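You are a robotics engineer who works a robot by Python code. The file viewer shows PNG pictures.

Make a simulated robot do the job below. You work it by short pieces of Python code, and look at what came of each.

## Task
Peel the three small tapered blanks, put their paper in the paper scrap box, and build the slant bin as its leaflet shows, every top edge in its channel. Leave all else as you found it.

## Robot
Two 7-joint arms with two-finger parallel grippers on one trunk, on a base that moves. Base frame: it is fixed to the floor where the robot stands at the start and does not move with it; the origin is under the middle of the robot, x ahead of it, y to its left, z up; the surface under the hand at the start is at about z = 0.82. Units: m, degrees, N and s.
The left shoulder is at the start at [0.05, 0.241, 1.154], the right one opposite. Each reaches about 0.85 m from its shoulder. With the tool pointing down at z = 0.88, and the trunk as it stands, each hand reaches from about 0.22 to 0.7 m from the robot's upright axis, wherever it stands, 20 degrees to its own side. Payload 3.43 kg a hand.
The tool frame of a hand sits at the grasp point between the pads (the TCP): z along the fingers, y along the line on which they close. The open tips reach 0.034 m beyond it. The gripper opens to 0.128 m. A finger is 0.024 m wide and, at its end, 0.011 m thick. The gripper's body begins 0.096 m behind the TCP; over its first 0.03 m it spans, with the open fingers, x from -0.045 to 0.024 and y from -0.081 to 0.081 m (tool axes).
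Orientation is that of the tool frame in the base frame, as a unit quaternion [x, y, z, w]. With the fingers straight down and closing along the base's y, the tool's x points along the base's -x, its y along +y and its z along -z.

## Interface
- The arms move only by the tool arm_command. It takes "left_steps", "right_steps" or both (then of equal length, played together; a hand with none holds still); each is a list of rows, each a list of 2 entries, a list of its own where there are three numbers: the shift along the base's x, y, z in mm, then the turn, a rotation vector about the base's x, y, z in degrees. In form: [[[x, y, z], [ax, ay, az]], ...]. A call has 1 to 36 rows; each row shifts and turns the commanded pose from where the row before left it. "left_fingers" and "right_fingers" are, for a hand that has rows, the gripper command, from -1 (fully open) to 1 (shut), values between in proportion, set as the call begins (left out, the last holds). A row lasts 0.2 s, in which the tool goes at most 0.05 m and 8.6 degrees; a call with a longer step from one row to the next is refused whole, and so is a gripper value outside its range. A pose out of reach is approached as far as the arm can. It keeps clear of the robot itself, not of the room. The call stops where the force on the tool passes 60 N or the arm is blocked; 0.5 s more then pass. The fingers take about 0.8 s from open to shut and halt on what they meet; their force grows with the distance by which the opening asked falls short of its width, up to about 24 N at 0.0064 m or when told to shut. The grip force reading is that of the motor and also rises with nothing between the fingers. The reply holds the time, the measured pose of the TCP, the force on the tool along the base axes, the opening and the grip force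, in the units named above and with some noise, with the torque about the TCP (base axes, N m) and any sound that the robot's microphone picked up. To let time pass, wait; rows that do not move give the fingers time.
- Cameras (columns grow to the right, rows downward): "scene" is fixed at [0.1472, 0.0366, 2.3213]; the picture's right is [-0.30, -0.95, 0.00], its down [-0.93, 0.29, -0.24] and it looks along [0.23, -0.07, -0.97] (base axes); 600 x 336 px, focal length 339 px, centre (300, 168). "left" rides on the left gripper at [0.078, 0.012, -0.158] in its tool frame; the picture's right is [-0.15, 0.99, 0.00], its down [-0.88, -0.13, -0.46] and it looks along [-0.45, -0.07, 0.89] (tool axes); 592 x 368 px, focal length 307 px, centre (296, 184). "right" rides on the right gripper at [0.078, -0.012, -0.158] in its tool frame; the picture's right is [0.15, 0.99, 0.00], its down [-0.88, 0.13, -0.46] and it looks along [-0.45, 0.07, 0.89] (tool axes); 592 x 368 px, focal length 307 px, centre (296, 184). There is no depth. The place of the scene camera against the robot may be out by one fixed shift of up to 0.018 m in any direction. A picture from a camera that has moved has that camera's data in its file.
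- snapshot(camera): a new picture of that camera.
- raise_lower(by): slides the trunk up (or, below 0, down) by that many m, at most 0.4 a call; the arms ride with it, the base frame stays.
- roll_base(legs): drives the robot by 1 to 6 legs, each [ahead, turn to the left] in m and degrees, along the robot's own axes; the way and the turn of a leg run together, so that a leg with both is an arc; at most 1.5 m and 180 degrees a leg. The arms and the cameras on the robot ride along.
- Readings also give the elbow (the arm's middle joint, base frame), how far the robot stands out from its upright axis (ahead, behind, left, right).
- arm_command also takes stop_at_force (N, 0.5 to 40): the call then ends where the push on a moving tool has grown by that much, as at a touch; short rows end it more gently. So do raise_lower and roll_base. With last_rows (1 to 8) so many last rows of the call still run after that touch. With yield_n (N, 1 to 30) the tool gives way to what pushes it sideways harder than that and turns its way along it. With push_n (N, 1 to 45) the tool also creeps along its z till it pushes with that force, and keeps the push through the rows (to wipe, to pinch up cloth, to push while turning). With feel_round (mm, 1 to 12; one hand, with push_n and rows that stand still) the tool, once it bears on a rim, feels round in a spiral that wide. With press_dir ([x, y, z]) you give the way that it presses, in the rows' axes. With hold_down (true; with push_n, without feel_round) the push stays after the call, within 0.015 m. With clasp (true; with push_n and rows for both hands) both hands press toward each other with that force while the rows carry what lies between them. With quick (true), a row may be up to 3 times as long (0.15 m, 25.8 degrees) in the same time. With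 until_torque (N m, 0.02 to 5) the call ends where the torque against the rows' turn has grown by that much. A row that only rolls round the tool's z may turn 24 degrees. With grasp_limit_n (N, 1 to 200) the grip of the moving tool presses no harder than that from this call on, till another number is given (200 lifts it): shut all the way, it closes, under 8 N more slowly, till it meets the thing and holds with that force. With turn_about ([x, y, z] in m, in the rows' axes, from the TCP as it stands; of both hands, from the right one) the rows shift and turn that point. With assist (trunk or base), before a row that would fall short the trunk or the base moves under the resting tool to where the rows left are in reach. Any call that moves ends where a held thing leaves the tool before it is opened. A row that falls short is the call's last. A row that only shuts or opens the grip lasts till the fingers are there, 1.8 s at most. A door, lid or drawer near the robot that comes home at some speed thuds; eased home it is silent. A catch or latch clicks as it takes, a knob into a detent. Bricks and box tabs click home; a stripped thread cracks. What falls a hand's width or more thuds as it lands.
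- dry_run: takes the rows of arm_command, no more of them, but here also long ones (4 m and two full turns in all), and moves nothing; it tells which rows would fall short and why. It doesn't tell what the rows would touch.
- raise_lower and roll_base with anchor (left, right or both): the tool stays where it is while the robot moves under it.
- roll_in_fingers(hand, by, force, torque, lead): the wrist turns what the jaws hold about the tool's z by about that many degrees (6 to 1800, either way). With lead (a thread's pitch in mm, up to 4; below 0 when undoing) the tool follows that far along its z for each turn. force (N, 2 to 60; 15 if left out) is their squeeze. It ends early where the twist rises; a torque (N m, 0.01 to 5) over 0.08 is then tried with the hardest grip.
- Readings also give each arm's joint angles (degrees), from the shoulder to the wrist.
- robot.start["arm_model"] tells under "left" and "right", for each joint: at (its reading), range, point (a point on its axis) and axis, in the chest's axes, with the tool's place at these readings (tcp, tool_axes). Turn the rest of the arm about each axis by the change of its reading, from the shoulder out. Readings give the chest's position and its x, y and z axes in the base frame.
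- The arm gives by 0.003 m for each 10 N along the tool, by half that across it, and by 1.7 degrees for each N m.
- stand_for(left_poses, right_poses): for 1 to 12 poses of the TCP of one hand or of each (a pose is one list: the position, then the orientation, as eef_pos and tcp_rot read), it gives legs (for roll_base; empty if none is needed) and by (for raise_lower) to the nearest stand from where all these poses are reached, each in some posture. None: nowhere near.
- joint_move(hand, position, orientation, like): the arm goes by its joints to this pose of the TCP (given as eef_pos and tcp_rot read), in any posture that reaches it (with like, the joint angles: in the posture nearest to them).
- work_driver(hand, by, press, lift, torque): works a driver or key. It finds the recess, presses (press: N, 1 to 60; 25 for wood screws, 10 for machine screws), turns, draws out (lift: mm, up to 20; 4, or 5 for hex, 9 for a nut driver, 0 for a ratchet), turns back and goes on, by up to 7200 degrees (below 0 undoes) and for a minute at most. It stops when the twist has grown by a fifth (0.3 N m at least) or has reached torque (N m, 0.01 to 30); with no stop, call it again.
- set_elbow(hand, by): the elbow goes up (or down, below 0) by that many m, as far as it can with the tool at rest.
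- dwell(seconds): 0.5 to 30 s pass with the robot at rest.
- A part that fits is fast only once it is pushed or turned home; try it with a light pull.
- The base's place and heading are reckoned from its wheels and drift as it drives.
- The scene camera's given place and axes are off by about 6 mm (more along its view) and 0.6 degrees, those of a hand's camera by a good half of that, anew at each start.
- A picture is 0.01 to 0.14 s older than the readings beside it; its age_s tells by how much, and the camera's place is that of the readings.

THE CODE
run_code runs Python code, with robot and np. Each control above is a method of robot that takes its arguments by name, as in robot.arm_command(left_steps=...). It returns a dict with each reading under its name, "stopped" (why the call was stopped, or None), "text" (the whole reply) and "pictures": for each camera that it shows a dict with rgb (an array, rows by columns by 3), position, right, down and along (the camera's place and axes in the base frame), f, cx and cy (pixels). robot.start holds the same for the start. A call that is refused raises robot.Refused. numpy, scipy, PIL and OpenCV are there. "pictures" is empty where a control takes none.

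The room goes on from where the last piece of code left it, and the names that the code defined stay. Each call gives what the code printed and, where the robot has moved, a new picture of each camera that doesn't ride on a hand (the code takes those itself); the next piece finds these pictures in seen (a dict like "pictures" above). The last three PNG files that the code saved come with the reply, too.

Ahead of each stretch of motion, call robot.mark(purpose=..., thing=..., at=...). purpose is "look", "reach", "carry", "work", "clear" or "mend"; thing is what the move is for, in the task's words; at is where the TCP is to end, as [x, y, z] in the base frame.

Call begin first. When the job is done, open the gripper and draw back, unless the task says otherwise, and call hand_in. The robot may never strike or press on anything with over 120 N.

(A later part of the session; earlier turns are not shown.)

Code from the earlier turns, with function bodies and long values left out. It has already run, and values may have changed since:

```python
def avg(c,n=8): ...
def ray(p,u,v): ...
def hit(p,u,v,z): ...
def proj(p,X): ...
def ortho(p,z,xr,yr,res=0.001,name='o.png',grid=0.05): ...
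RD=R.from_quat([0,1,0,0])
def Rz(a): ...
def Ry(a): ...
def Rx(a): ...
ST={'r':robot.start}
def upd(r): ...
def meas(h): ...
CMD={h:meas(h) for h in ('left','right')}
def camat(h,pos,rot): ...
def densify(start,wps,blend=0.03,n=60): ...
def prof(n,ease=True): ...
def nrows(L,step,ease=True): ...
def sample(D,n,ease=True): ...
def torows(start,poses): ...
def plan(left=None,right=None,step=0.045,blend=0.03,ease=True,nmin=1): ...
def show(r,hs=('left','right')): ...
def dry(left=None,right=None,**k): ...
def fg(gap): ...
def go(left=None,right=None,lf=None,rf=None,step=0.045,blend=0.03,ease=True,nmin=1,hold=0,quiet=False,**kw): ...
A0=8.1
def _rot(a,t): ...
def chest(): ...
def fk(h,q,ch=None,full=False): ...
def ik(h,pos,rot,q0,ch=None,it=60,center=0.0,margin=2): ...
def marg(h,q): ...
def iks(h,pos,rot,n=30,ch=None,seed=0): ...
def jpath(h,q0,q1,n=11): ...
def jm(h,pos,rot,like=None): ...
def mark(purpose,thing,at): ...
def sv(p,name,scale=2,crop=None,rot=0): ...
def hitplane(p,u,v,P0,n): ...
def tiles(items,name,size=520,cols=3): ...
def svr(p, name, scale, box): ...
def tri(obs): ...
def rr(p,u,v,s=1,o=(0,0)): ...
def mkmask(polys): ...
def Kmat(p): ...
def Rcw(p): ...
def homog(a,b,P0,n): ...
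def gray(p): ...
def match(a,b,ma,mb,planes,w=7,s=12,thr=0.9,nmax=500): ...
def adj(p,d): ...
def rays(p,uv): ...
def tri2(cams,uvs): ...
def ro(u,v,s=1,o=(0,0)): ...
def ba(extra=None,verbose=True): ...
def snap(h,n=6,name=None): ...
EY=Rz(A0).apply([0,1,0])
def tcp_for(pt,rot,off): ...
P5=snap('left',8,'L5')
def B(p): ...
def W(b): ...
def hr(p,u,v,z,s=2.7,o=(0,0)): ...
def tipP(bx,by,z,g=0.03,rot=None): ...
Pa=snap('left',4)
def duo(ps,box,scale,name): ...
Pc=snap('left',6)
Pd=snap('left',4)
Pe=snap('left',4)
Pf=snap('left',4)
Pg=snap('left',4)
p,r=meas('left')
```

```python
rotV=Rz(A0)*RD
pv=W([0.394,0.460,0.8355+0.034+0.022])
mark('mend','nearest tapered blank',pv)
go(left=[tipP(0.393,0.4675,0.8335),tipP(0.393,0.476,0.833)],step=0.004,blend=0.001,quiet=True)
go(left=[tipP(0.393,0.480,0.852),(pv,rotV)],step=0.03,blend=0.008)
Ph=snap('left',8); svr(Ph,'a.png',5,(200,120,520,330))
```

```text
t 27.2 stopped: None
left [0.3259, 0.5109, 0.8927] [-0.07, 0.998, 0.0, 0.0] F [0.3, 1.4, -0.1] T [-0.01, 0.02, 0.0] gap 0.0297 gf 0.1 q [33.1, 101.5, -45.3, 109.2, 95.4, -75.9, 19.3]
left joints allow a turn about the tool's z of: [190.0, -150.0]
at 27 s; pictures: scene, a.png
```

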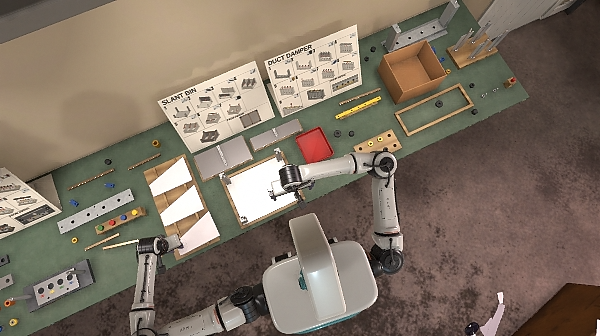

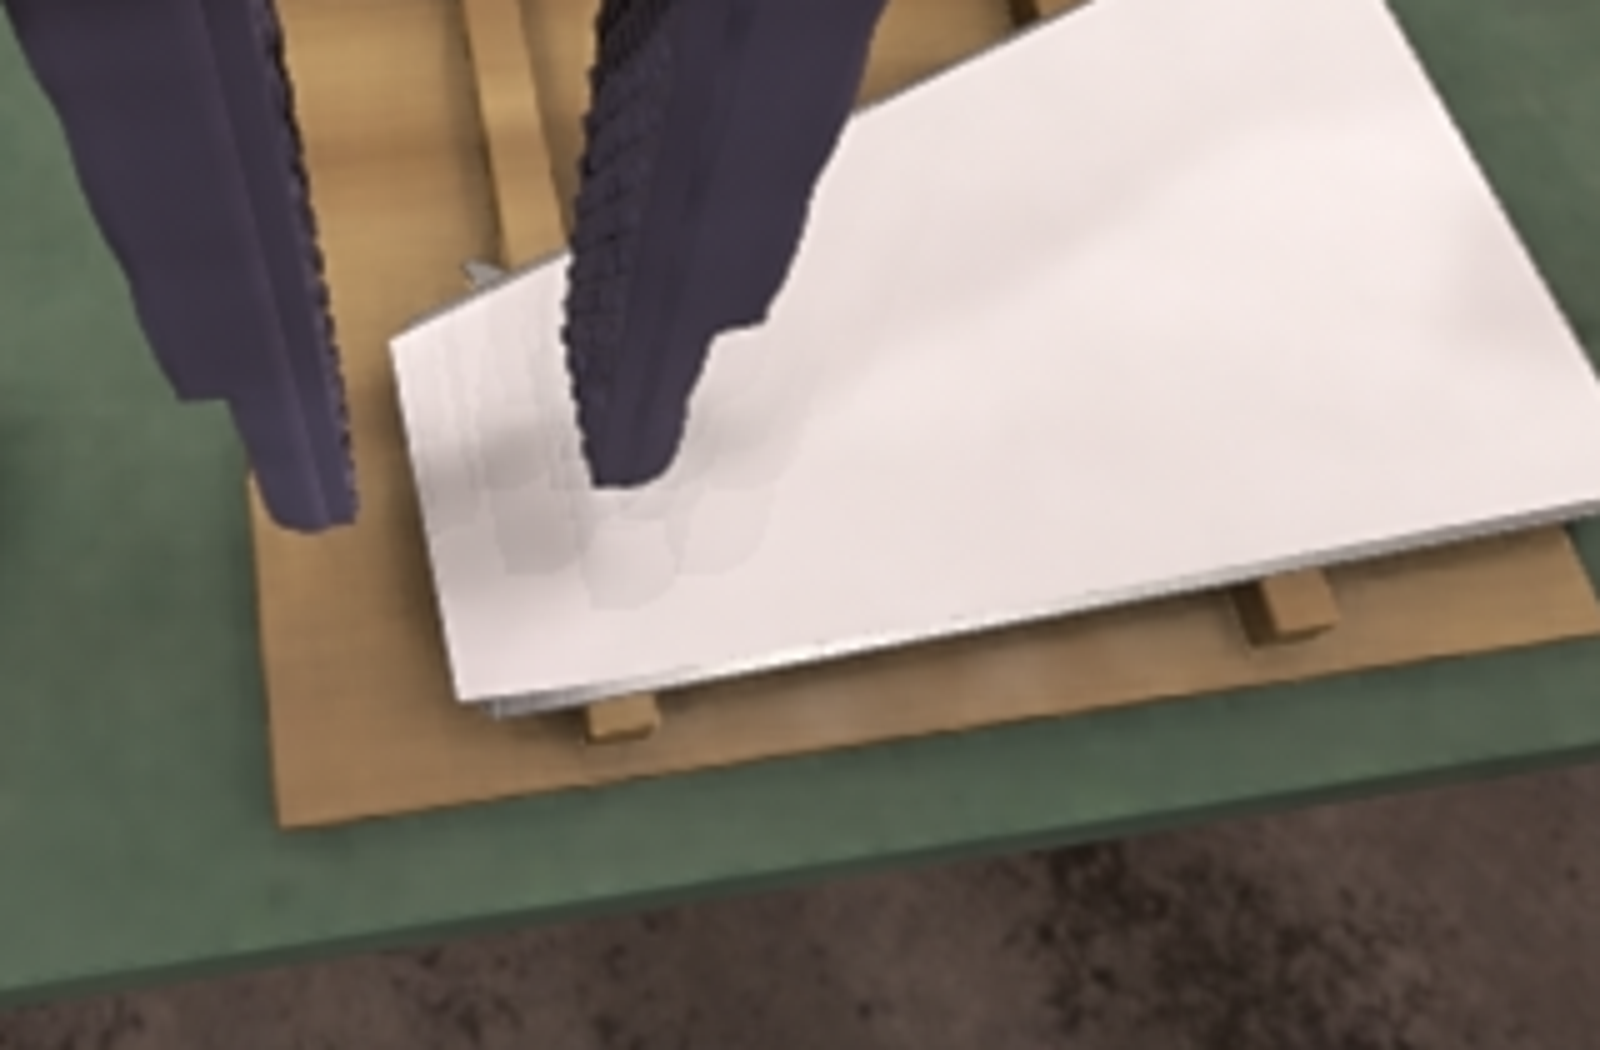

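```python
print(hr(Ph,458,700,0.838,5,(200,120)),hr(Ph,390,342,0.838,5,(200,120)),'strip',hr(Ph,598,735,0.8335,5,(200,120)),hr(Ph,660,725,0.8335,5,(200,120)))
def tipV(bx,by,z,rot=None):
    rot=rot or rotV
    return (tcp_for(W([bx,by,z]),rot,[0,0,0.034]),rot)
mark('reach','paper of the nearest tapered blank',tipV(0.393,0.465,0.8355)[0])
go(left=[tipV(0.393,0.465,0.841)],lf=fg(0.026),step=0.012,quiet=True)
r=go(left=[tipV(0.393,0.465,0.832)],step=0.00101,ease=False,stop_at_force=2.0)
Pi=snap('left',4); svr(Pi,'a.png',7,(230,150,400,290))
```

```text
[0.3641 0.4639 0.838 ] [0.4199 0.4664 0.838 ] strip [0.3574 0.4453 0.8335] [0.3575 0.4365 0.8335]
t 30.2 stopped: stopped in row 8 (left hand): the force on the tool changed by as much as was asked; the commanded pose now lies on the row's line, as far along as the tool got
left [0.3228, 0.5156, 0.8687] [-0.071, 0.997, 0.0, 0.0] F [-0.1, -0.2, 0.6] T [0.0, 0.0, 0.0] gap 0.0256 gf 0.0 q [31.5, 100.8, -47.8, 108.2, 94.0, -72.2, 18.7]
left joints allow a turn about the tool's z of: [190.0, -150.0]
stopped in row 8 (left hand): the force on the tool changed by as much as was asked; the commanded pose now lies on the row's line, as far along as the tool got
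at 30 s; pictures: scene, a.png
```

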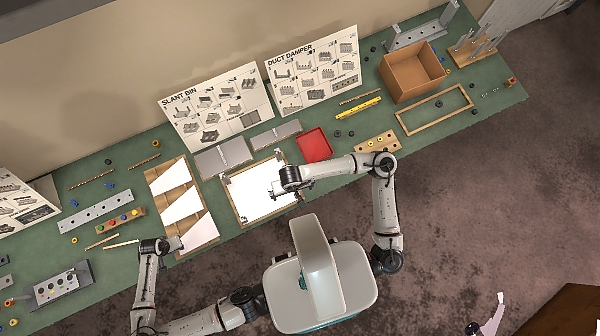

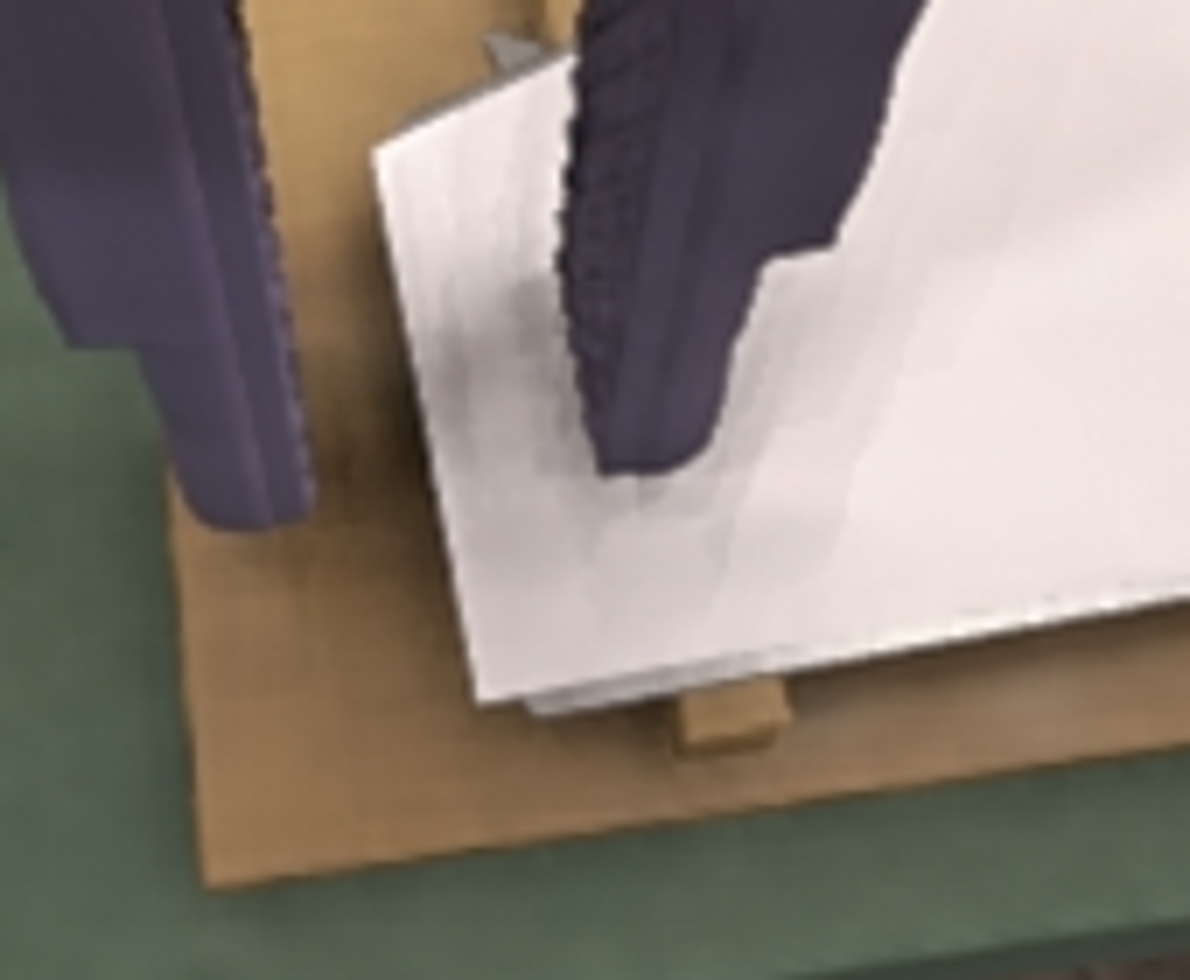

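```python
def grip(lf=None,rf=None,n=1,**kw):
    a={}
    if lf is not None: a.update(left_steps=[[[0,0,0],[0,0,0]]]*n,left_fingers=lf)
    if rf is not None: a.update(right_steps=[[[0,0,0],[0,0,0]]]*n,right_fingers=rf)
    r=upd(robot.arm_command(**a,**kw)); show(r,[h for h,f in (('left',lf),('right',rf)) if f is not None]); return r
mark('work','paper of the nearest tapered blank',CMD['left'][0])
grip(lf=1)
Pj=snap('left',4); svr(Pj,'a.png',7,(230,150,400,290))
```

```text
t 30.9 stopped: None
left [0.3228, 0.5156, 0.8688] [-0.071, 0.997, 0.0, 0.0] F [0.0, 0.1, 0.3] T [0.0, 0.03, -0.01] gap 0.0 gf 18.9 q [31.5, 100.8, -47.8, 108.2, 94.0, -72.2, 18.7]
left joints allow a turn about the tool's z of: [190.0, -150.0]
at 31 s; pictures: scene, a.png
```

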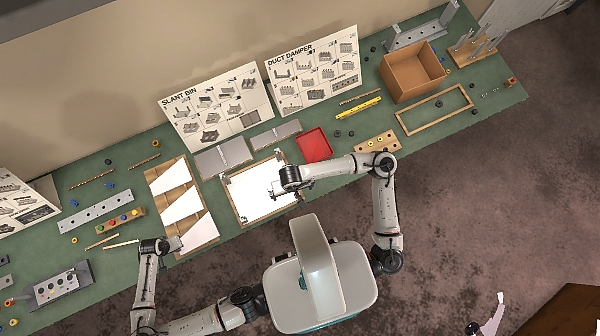

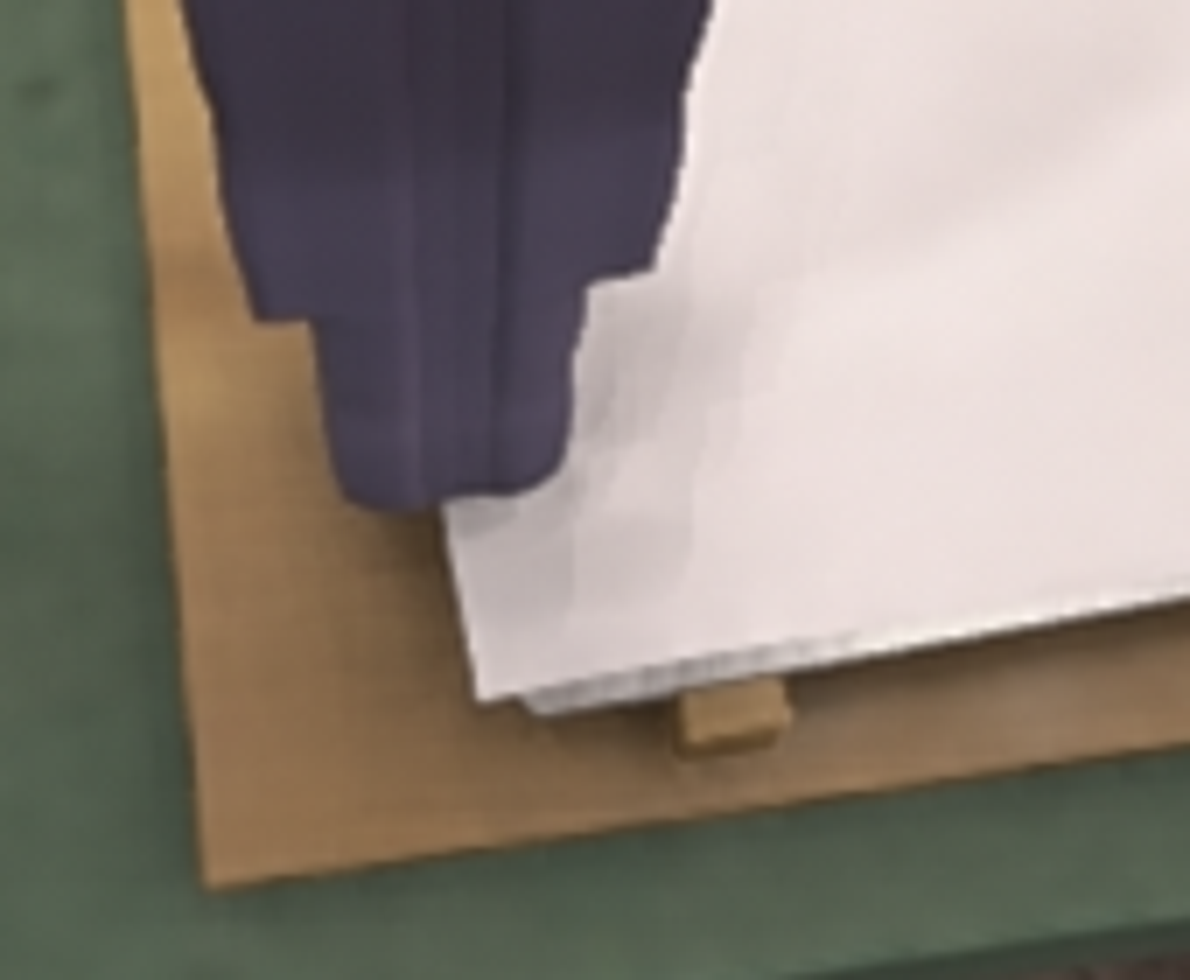

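```python
mark('work','paper of the nearest tapered blank',tipV(0.393,0.459,0.848)[0])
go(left=[tipV(0.393,0.459,0.848)],step=0.005)
Pk=snap('left',4); svr(Pk,'a.png',7,(230,150,400,290))
```

```text
t 32.1 stopped: None
left [0.3253, 0.5097, 0.8818] [-0.071, 0.997, 0.0, 0.0] F [-0.3, 0.7, 0.3] T [0.02, -0.03, -0.02] gap 0.0 gf 18.6 q [32.3, 100.9, -46.1, 109.3, 94.5, -74.5, 19.8]
left joints allow a turn about the tool's z of: [190.0, -150.0]
at 32 s; pictures: scene, a.png
```

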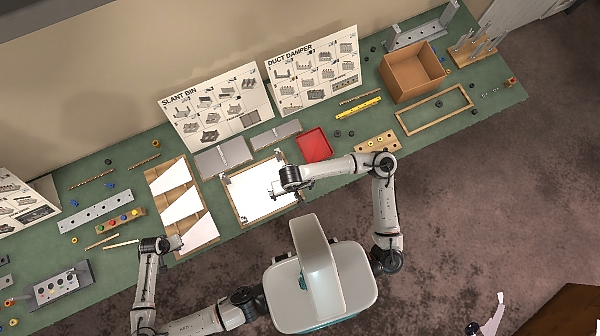

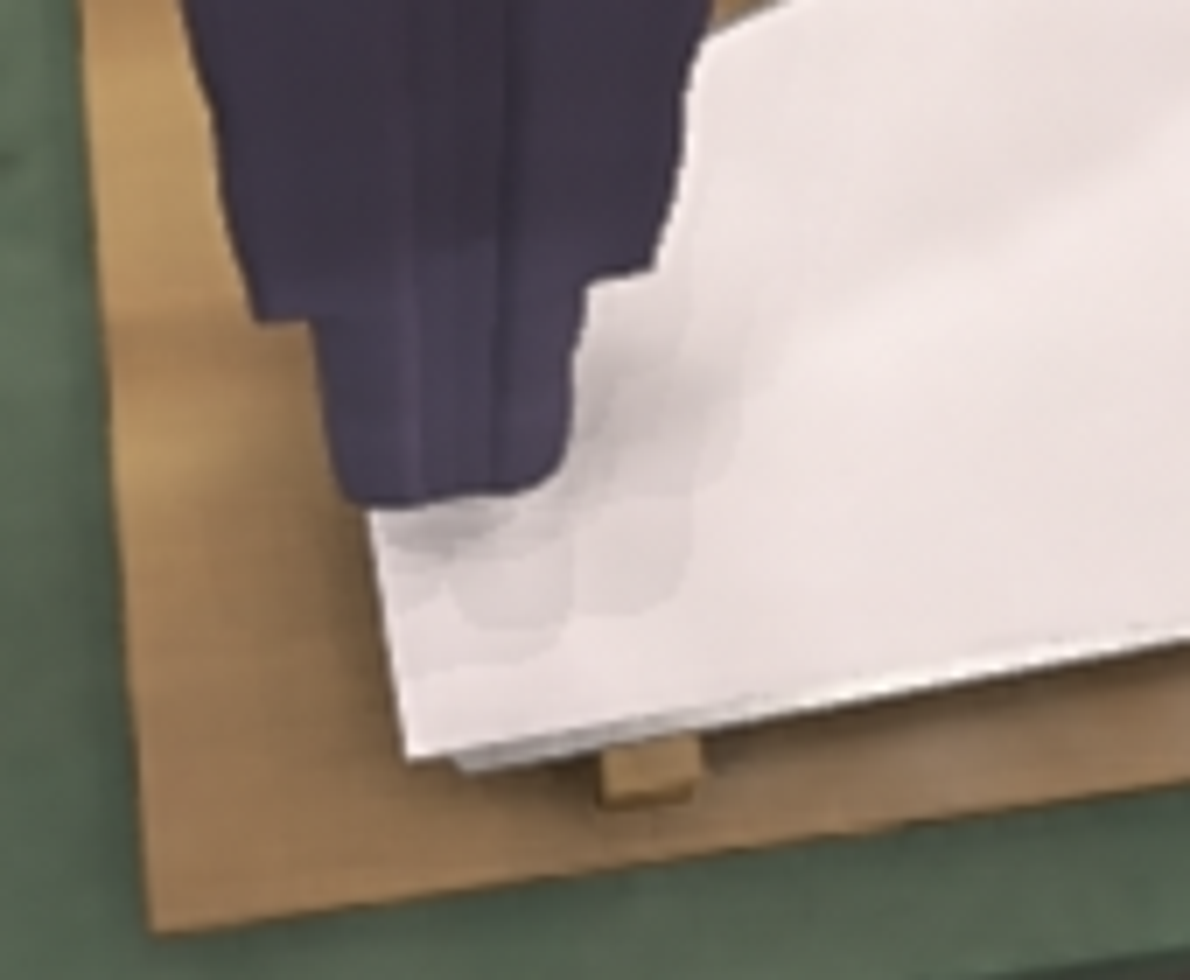

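```python
def T(obs): 
    X,e=tri(obs); return B(X).round(4),e
o1=(240,160); o2=(200,120); o3=(230,150)
print('strip top near-left',T([(P5,*ro(878,1180,11,o1)),(Pa,*ro(578,712,7,o1)),(Ph,*ro(597,735,5,o2)),(Pi,*ro(688,732,7,o3)),(Pk,*ro(608,790,7,o3))]))
print('strip top near-right',T([(P5,*ro(993,1168,11,o1)),(Pa,*ro(657,703,7,o1)),(Ph,*ro(661,724,5,o2)),(Pi,*ro(793,716,7,o3)),(Pk,*ro(705,775,7,o3))]))
print('pallet corner',T([(P5,*ro(215,1320,11,o1)),(Pa,*ro(108,797,7,o1)),(Ph,*ro(279,828,5,o2)),(Pi,*ro(203,887,7,o3)),(Pk,*ro(150,933,7,o3))]))
print('paper corner',T([(Ph,*ro(458,700,5,o2)),(Pi,*ro(477,703,7,o3)),(Pk,*ro(406,760,7,o3))]))
print('paper corner before',T([(P5,*ro(403,1080,11,o1)),(Pa,*ro(243,630,7,o1))]))
for z in (0.831,0.834,0.837): print(z,'corner',hr(Pi,477,703,z,7,o3),hr(Pi,372,150,z,7,o3),'blank corner',hr(Pi,535,715,z,7,o3))
duo([Pi,Pj,Pk],(270,190,350,260),6.6,'a.png')
```

```text
strip top near-left (array([0.358 , 0.4461, 0.8333]), [[-0.6, -1.6], [0.5, -0.0], [1.2, 0.6], [0.5, 0.9], [-1.3, 0.3]])
strip top near-right (array([0.3582, 0.4369, 0.8341]), [[-0.6, -2.0], [0.3, -0.7], [0.9, 0.9], [1.1, 1.3], [-1.2, 0.7]])
pallet corner (array([0.3532, 0.4915, 0.8236]), [[-0.2, -0.9], [0.2, -0.5], [0.5, -0.3], [0.5, 1.5], [-0.8, 0.3]])
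paper corner (array([0.3665, 0.4642, 0.8226]), [[0.7, -1.7], [0.9, 1.1], [-1.6, 0.7]])
paper corner before (array([0.371 , 0.4724, 0.8166]), [[-0.2, 0.1], [0.3, -0.1]])
0.831 corner [0.3635 0.4642 0.831 ] [0.4227 0.4662 0.831 ] blank corner [0.3616 0.4591 0.831 ]
0.834 corner [0.3627 0.4644 0.834 ] [0.421  0.4663 0.834 ] blank corner [0.3608 0.4594 0.834 ]
0.837 corner [0.3619 0.4645 0.837 ] [0.4193 0.4664 0.837 ] blank corner [0.3601 0.4596 0.837 ]
at 32 s; pictures: a.png
```

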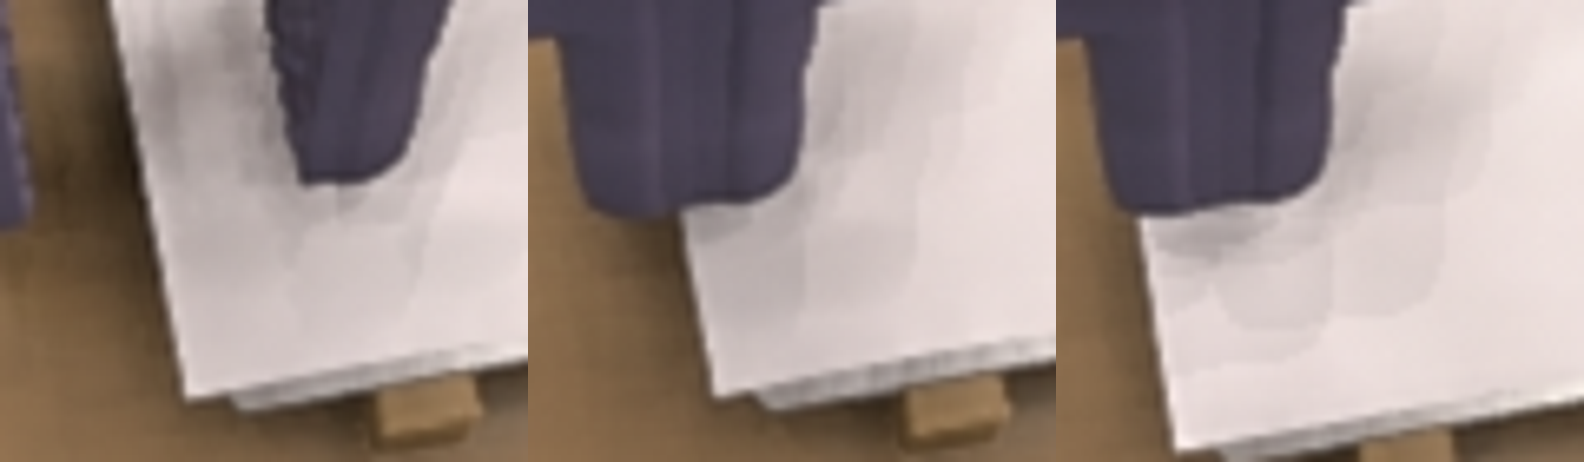

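```python
mark('mend','paper of the nearest tapered blank',tipV(0.402,0.444,0.835)[0])
rotV1=Rz(A0)*Rx(0.7)*RD
go(left=[tipV(0.402,0.446,0.846),tipV(0.402,0.444,0.8375,rotV1)],lf=fg(0.05),step=0.008,blend=0.003,quiet=True)
z0=[[[0,0,0],[0,0,0]]]
r=upd(robot.arm_command(left_steps=z0*4,push_n=6)); show(r,['left'])
Pl=snap('left',4)
r=upd(robot.arm_command(left_steps=z0*5,push_n=6,left_fingers=1)); show(r,['left'])
Pm=snap('left',4); duo([Pl,Pm],(220,150,380,290),5,'a.png')
```

```text
t 34.4 stopped: None
left [0.3377, 0.4953, 0.8693] [-0.07, 0.998, 0.003, 0.0] F [-0.1, 0.4, 6.3] T [-0.22, -0.08, 0.0] gap 0.0505 gf 0.0 q [31.5, 96.5, -44.6, 109.3, 90.8, -76.2, 23.2]
left joints allow a turn about the tool's z of: [190.0, -140.0]
t 37.8 stopped: None
left [0.3378, 0.4953, 0.8692] [-0.072, 0.997, 0.006, 0.001] F [0.9, -0.8, 6.5] T [-0.06, 0.03, 0.01] gap 0.0 gf 19.1 q [31.4, 96.6, -44.5, 109.6, 90.3, -76.0, 23.7]
left joints allow a turn about the tool's z of: [190.0, -140.0]
at 38 s; pictures: scene, a.png
```

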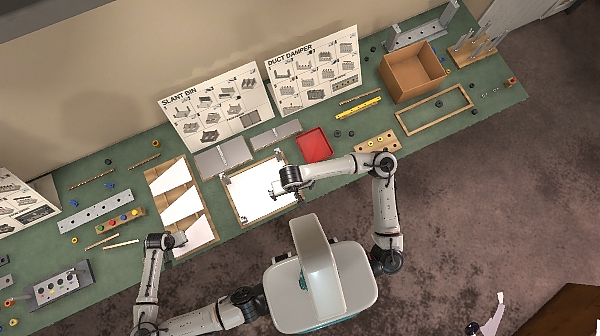

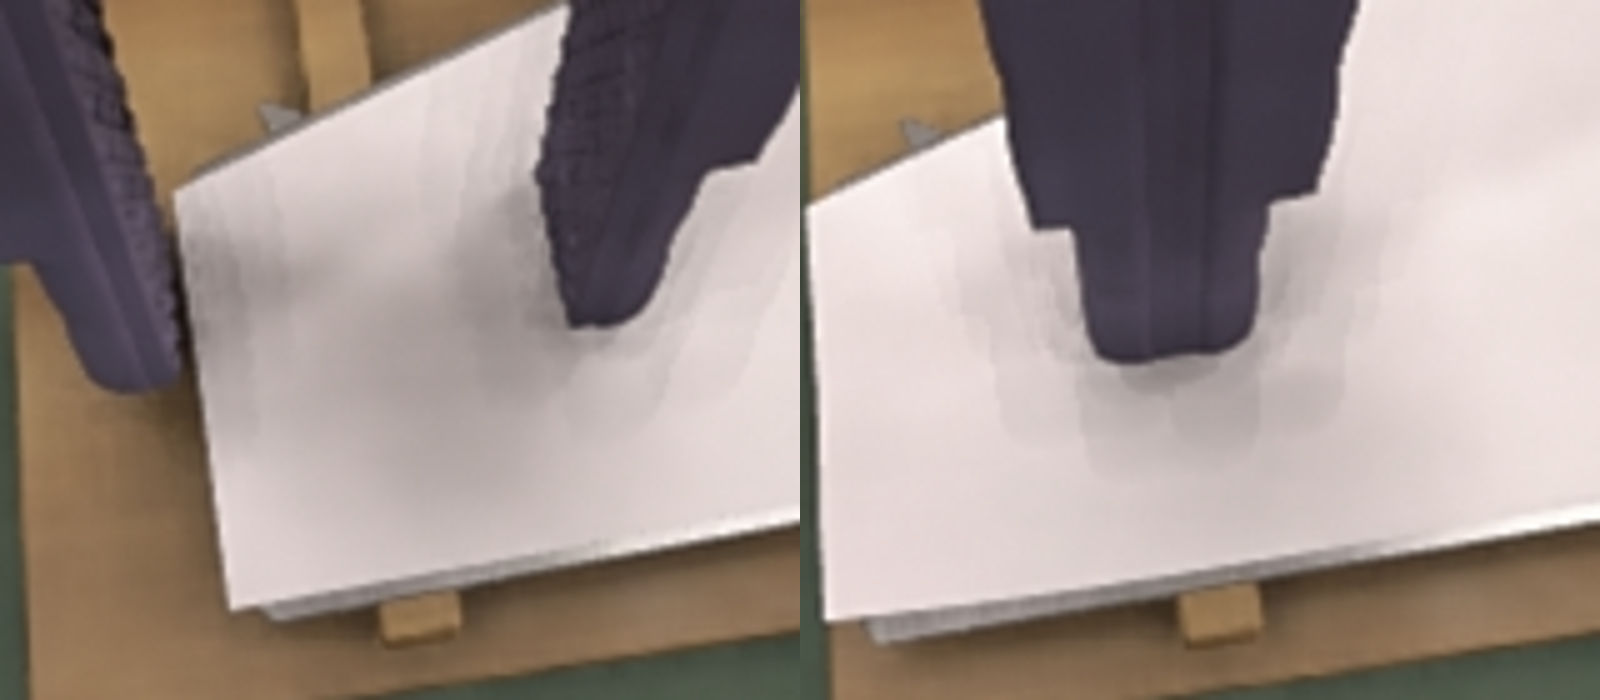

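```python
CMD['left']=meas('left')
print('end now',hr(Pm,825-800,620,0.836,5,(220,150)),hr(Pm,807-800,208,0.836,5,(220,150)))
mark('mend','paper of the nearest tapered blank',tipV(0.402,0.442,0.835)[0])
d=(-EY*0.020*1000/4).tolist()
r=upd(robot.arm_command(left_steps=[[d,[0,0,0]]]*4,push_n=5)); CMD['left']=meas('left')
go(left=[tipV(0.402,0.424,0.843),tipV(0.398,0.442,0.843)],step=0.01,blend=0.002,quiet=True)
Pn=snap('left',4); c1=hr(Pn,0,0,0.836); svr(Pn,'a.png',5,(200,140,420,300)); show(ST['r'],['left'])
```

```text
end now [0.3671 0.4898 0.836 ] [0.4233 0.4898 0.836 ]
t 40.1 stopped: None
left [0.3317, 0.4923, 0.8761] [-0.071, 0.997, -0.005, 0.0] F [-0.4, -0.5, 0.0] T [0.01, 0.03, 0.01] gap 0.0 gf 18.8 q [31.6, 98.2, -44.5, 110.3, 92.7, -75.6, 22.9]
left joints allow a turn about the tool's z of: [190.0, -150.0]
at 40 s; pictures: scene, a.png
```

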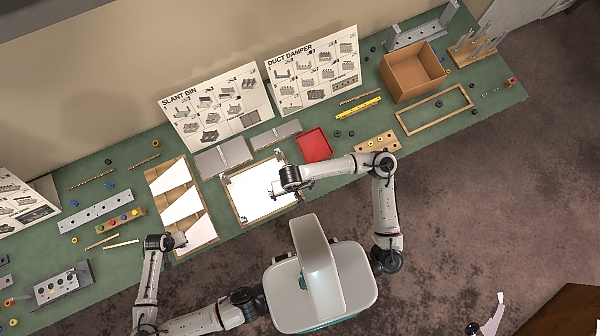

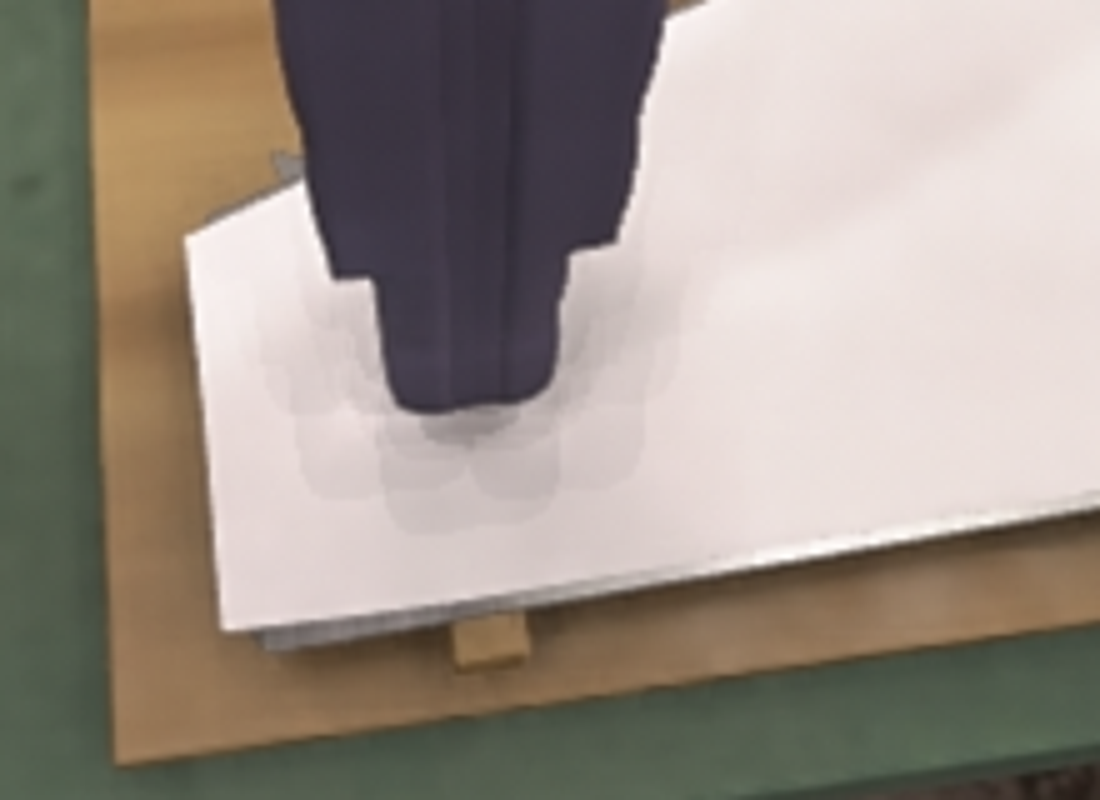

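```python
print('end now',hr(Pn,222,631,0.836,5,(200,140)),hr(Pn,185,237,0.836,5,(200,140)))
go(left=[tipV(0.396,0.445,0.841)],lf=fg(0.042),nmin=3,quiet=True)
go(left=[tipV(0.396,0.445,0.8365)],step=0.003,quiet=True)
r=upd(robot.arm_command(left_steps=z0*4,push_n=10)); show(r,['left'])
Po=snap('left',4)
r=upd(robot.arm_command(left_steps=z0*3,push_n=10,left_fingers=fg(0.02))); show(r,['left'])
Pp=snap('left',4); duo([Po,Pp],(220,150,380,290),5,'a.png')
```

```text
end now [0.3653 0.476  0.836 ] [0.4218 0.477  0.836 ]
t 42.7 stopped: None
left [0.3294, 0.4952, 0.869] [-0.07, 0.998, -0.001, -0.002] F [-0.9, 0.1, 10.0] T [0.04, 0.01, 0.0] gap 0.0417 gf 0.0 q [30.9, 98.0, -45.2, 110.0, 92.0, -74.7, 22.9]
left joints allow a turn about the tool's z of: [190.0, -150.0]
t 44.4 stopped: stopped in row 2 (left hand): the held thing left the tool; the commanded pose is now the measured one
left [0.3315, 0.4962, 0.8699] [-0.071, 0.997, 0.0, 0.0] F [-0.2, 0.2, 1.1] T [-0.03, -0.02, 0.0] gap 0.0177 gf 0.0 q [31.0, 98.4, -45.3, 110.1, 92.0, -74.4, 22.8]
left joints allow a turn about the tool's z of: [190.0, -150.0]
stopped in row 2 (left hand): the held thing left the tool; the commanded pose is now the measured one
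at 44 s; pictures: scene, a.png
```

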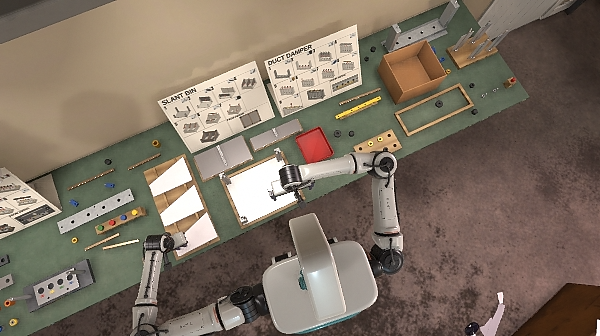

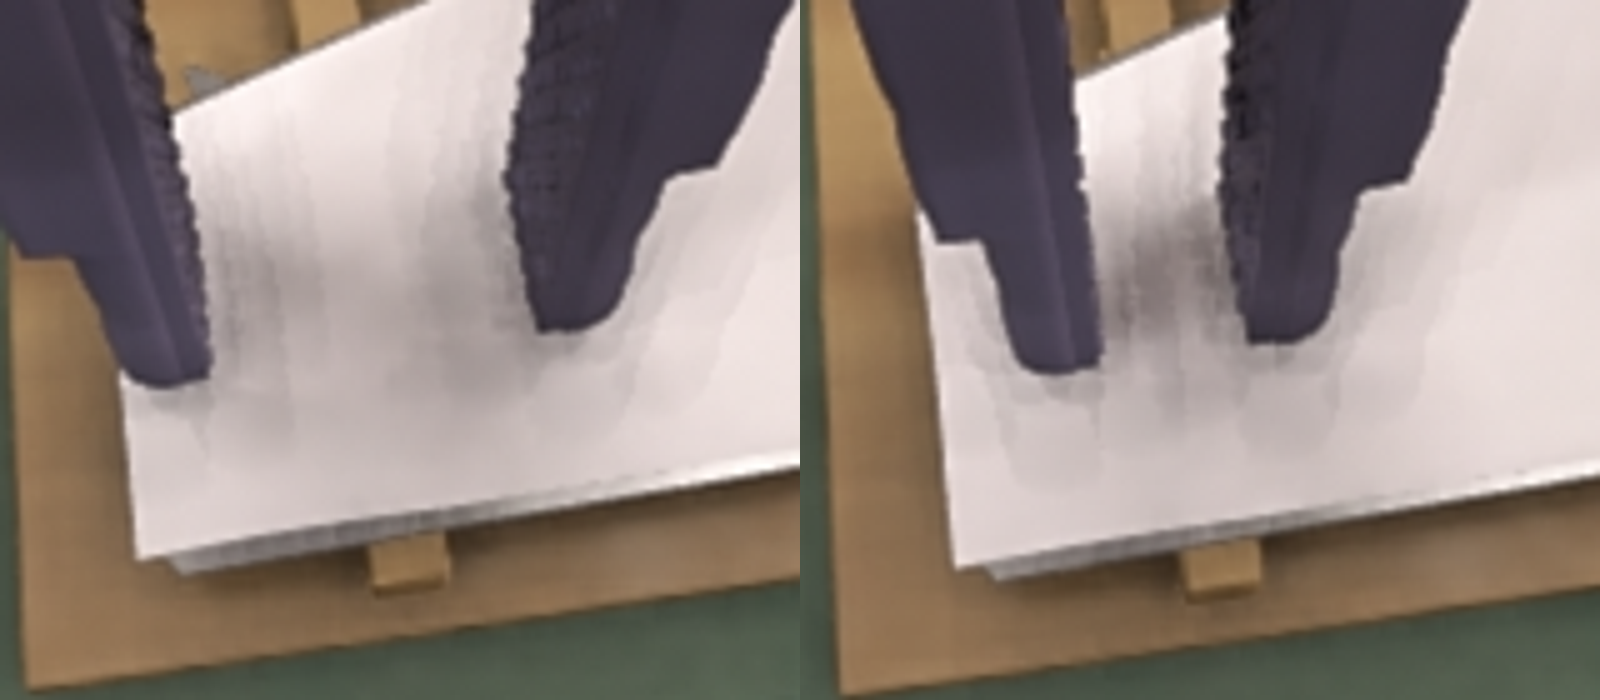

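```python
c=hr(Pp,955-800,568,0.837,5,(220,150)); print('corner',c,'blank',hr(Pp,995-800,580,0.835,5,(220,150)))
bx=c[0]+0.005; e=c[1]
mark('mend','paper of the nearest tapered blank',tipP(bx,e-0.0015,0.8315)[0])
go(left=[tipV(0.392,0.455,0.850),tipP(bx,e+0.010,0.850),tipP(bx,e+0.010,0.832)],lf=fg(0.03),step=0.025,blend=0.004,quiet=True)
go(left=[tipP(bx,e+0.004,0.831),tipP(bx,e-0.002,0.831)],step=0.004,blend=0.001,quiet=True)
Pq=snap('left',4)
go(left=[tipP(bx,e-0.0025,0.835)],step=0.002,quiet=True)
Pr=snap('left',4); duo([Pq,Pr],(240,150,350,265),7,'a.png')
p,r=meas('left'); print('tip',B(p+r.apply([0,0.015,0.034])))
```

```text
corner [0.364  0.4743 0.837 ] blank [0.3623 0.4698 0.835 ]
tip [0.371 0.472 0.833]
at 49 s; pictures: scene, a.png
```

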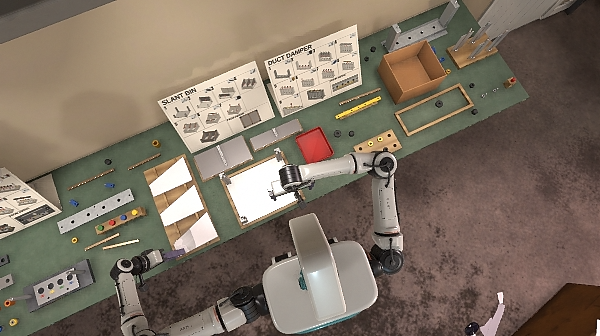

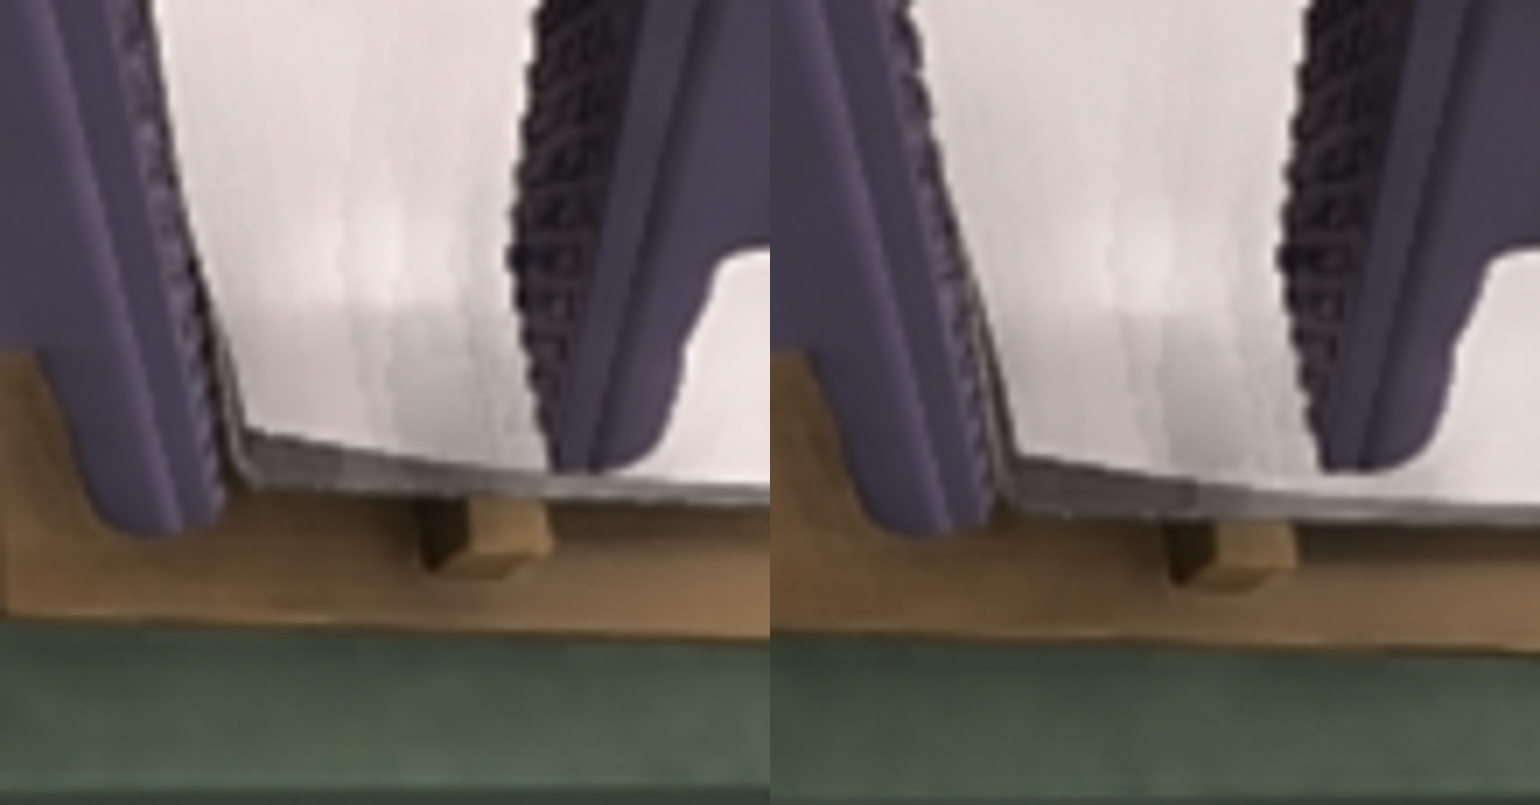

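```python
mark('work','paper of the nearest tapered blank',tipP(bx,e-0.010,0.8425)[0])
go(left=[tipP(bx,e-0.0035,0.8385)],step=0.002,quiet=True)
Ps=snap('left',4)
go(left=[tipP(bx,e-0.009,0.842)],step=0.003,quiet=True)
Pt=snap('left',4); duo([Ps,Pt],(240,150,350,265),7,'a.png')
p,r=meas('left'); print('tip',B(p+r.apply([0,0.015,0.034])))
```

```text
tip [0.3696 0.4655 0.8406]
at 51 s; pictures: scene, a.png
```

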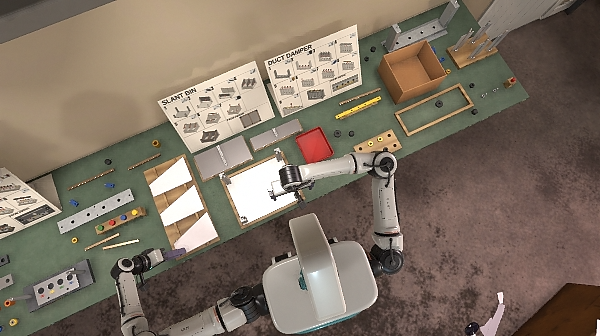

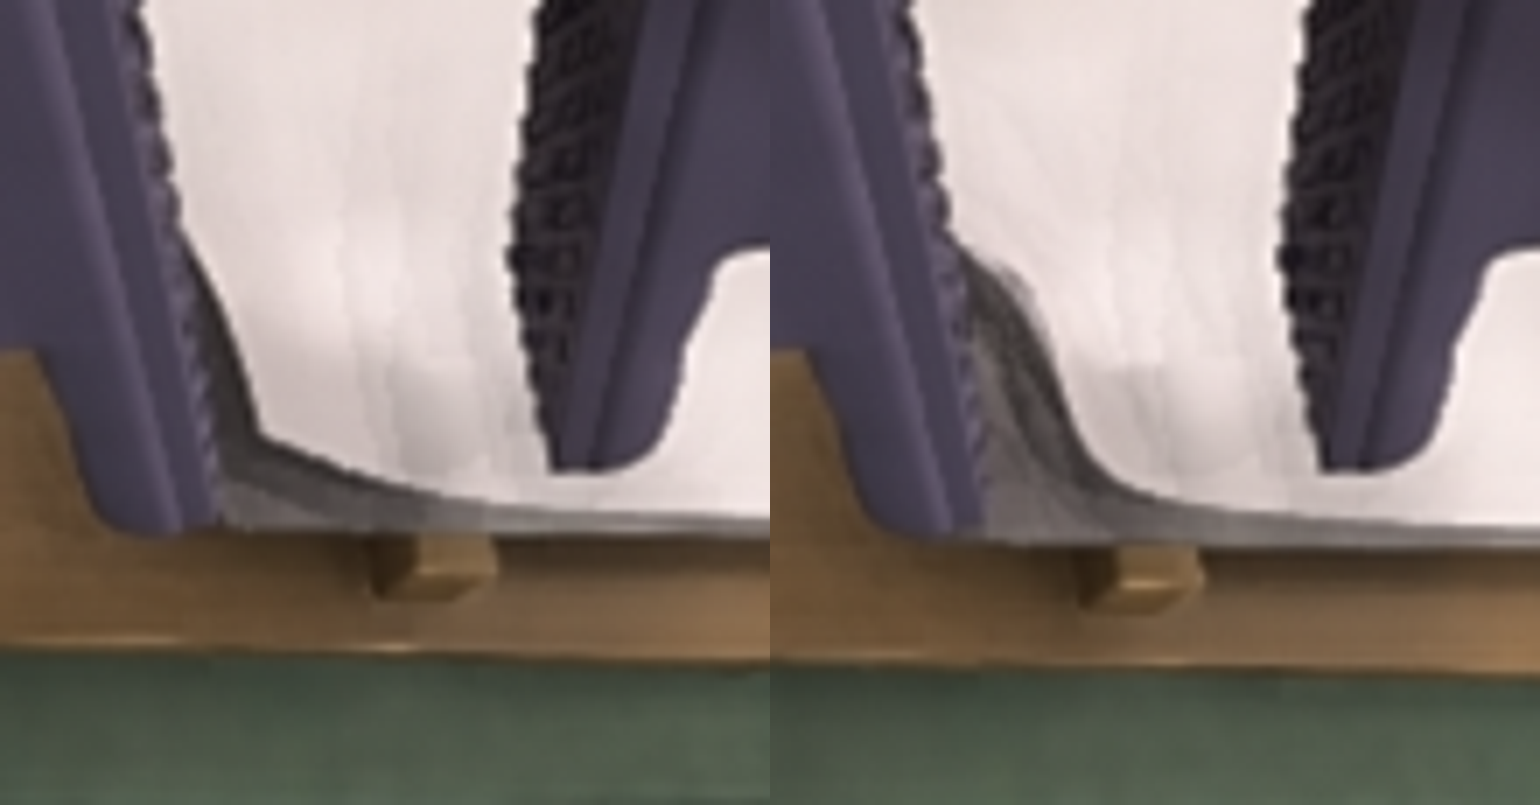

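```python
mark('work','paper of the nearest tapered blank',tipP(bx+0.004,e-0.013,0.8415,0)[0])
go(left=[tipP(bx+0.003,e-0.010,0.842,0.016)],lf=fg(0.016),nmin=2,ease=False,quiet=True)
Pu=snap('left',4)
go(left=[tipP(bx+0.004,e-0.013,0.842,0.0)],lf=1,nmin=2,ease=False,hold=2)
Pv=snap('left',4); duo([Pu,Pv],(240,150,350,265),7,'a.png')
```

```text
t 52.7 stopped: None
left [0.3043, 0.5254, 0.8703] [-0.07, 0.963, -0.259, 0.018] F [0.0, -0.9, 1.5] T [-0.04, -0.07, 0.01] gap 0.0016 gf 24.1 q [36.6, 102.1, -63.0, 86.1, 133.9, -72.7, -19.3]
left joints allow a turn about the tool's z of: [150.0, -210.0]
at 53 s; pictures: scene, a.png
```

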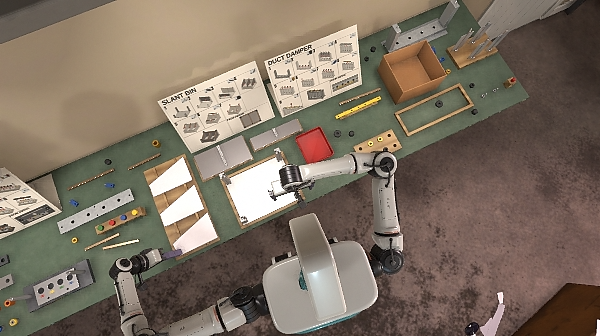

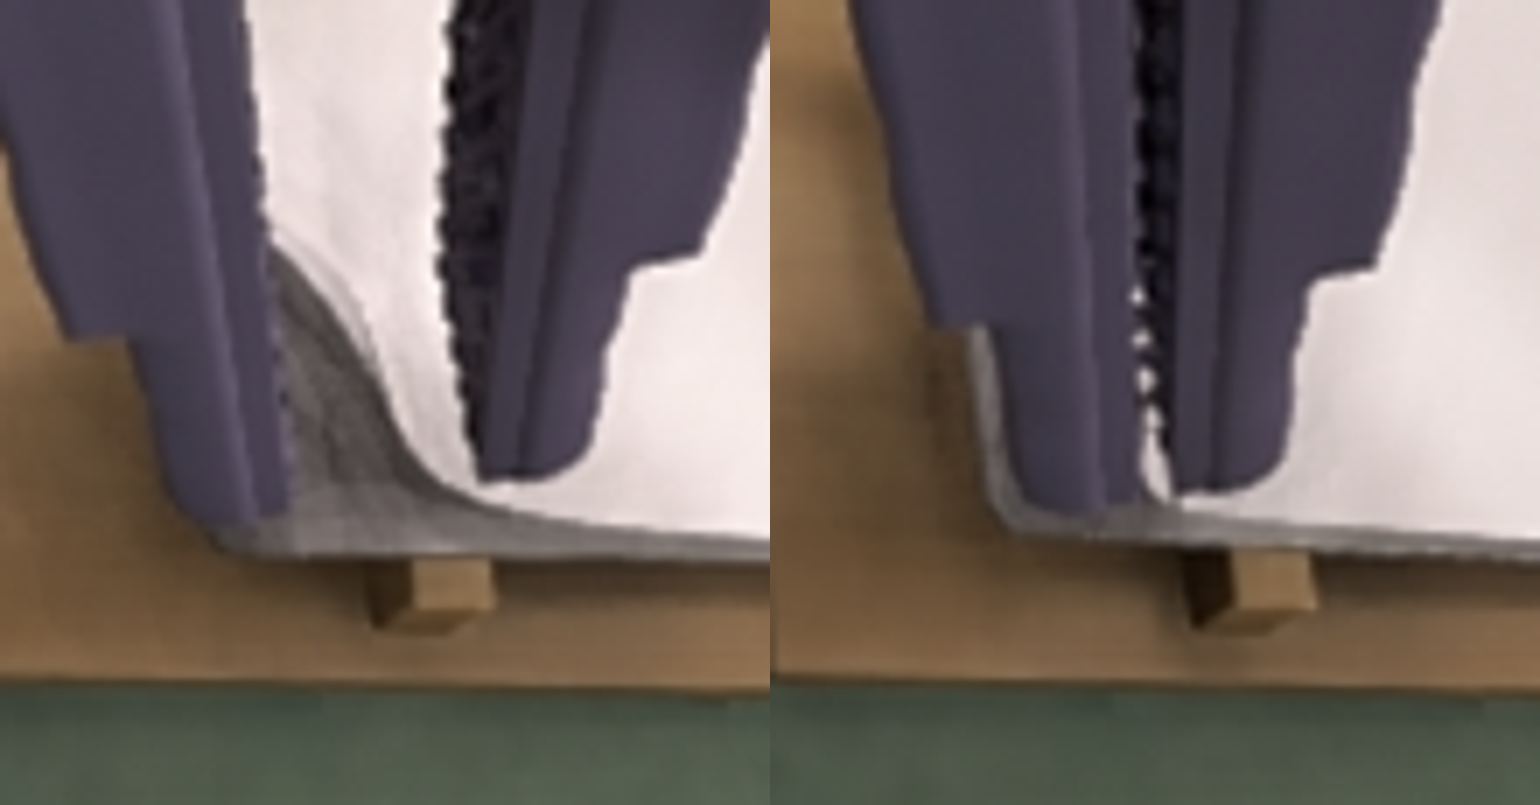

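```python
mark('work','paper of the nearest tapered blank',tipP(0.378,0.425,0.865,0)[0])
go(left=[tipP(0.376,0.445,0.855,0)],step=0.006,hold=3)
Pw=snap('left',4)
go(left=[tipP(0.380,0.425,0.865,0)],step=0.006,hold=3)
Px=snap('left',4); duo([Pw,Px],(200,130,400,310),4,'a.png')
```

```text
t 54.4 stopped: None
left [0.3091, 0.5105, 0.8831] [-0.07, 0.964, -0.257, 0.018] F [-0.3, 0.0, 0.6] T [0.0, -0.02, -0.01] gap 0.0016 gf 24.3 q [37.1, 103.2, -61.1, 89.8, 132.9, -72.6, -15.4]
left joints allow a turn about the tool's z of: [160.0, -200.0]
t 56.3 stopped: None
left [0.316, 0.4923, 0.8928] [-0.07, 0.964, -0.257, 0.018] F [-0.9, 0.5, -0.9] T [0.04, 0.0, 0.02] gap 0.0016 gf 24.2 q [37.4, 103.5, -59.1, 93.7, 131.6, -72.0, -11.0]
left joints allow a turn about the tool's z of: [160.0, -200.0]
at 56 s; pictures: scene, a.png
```

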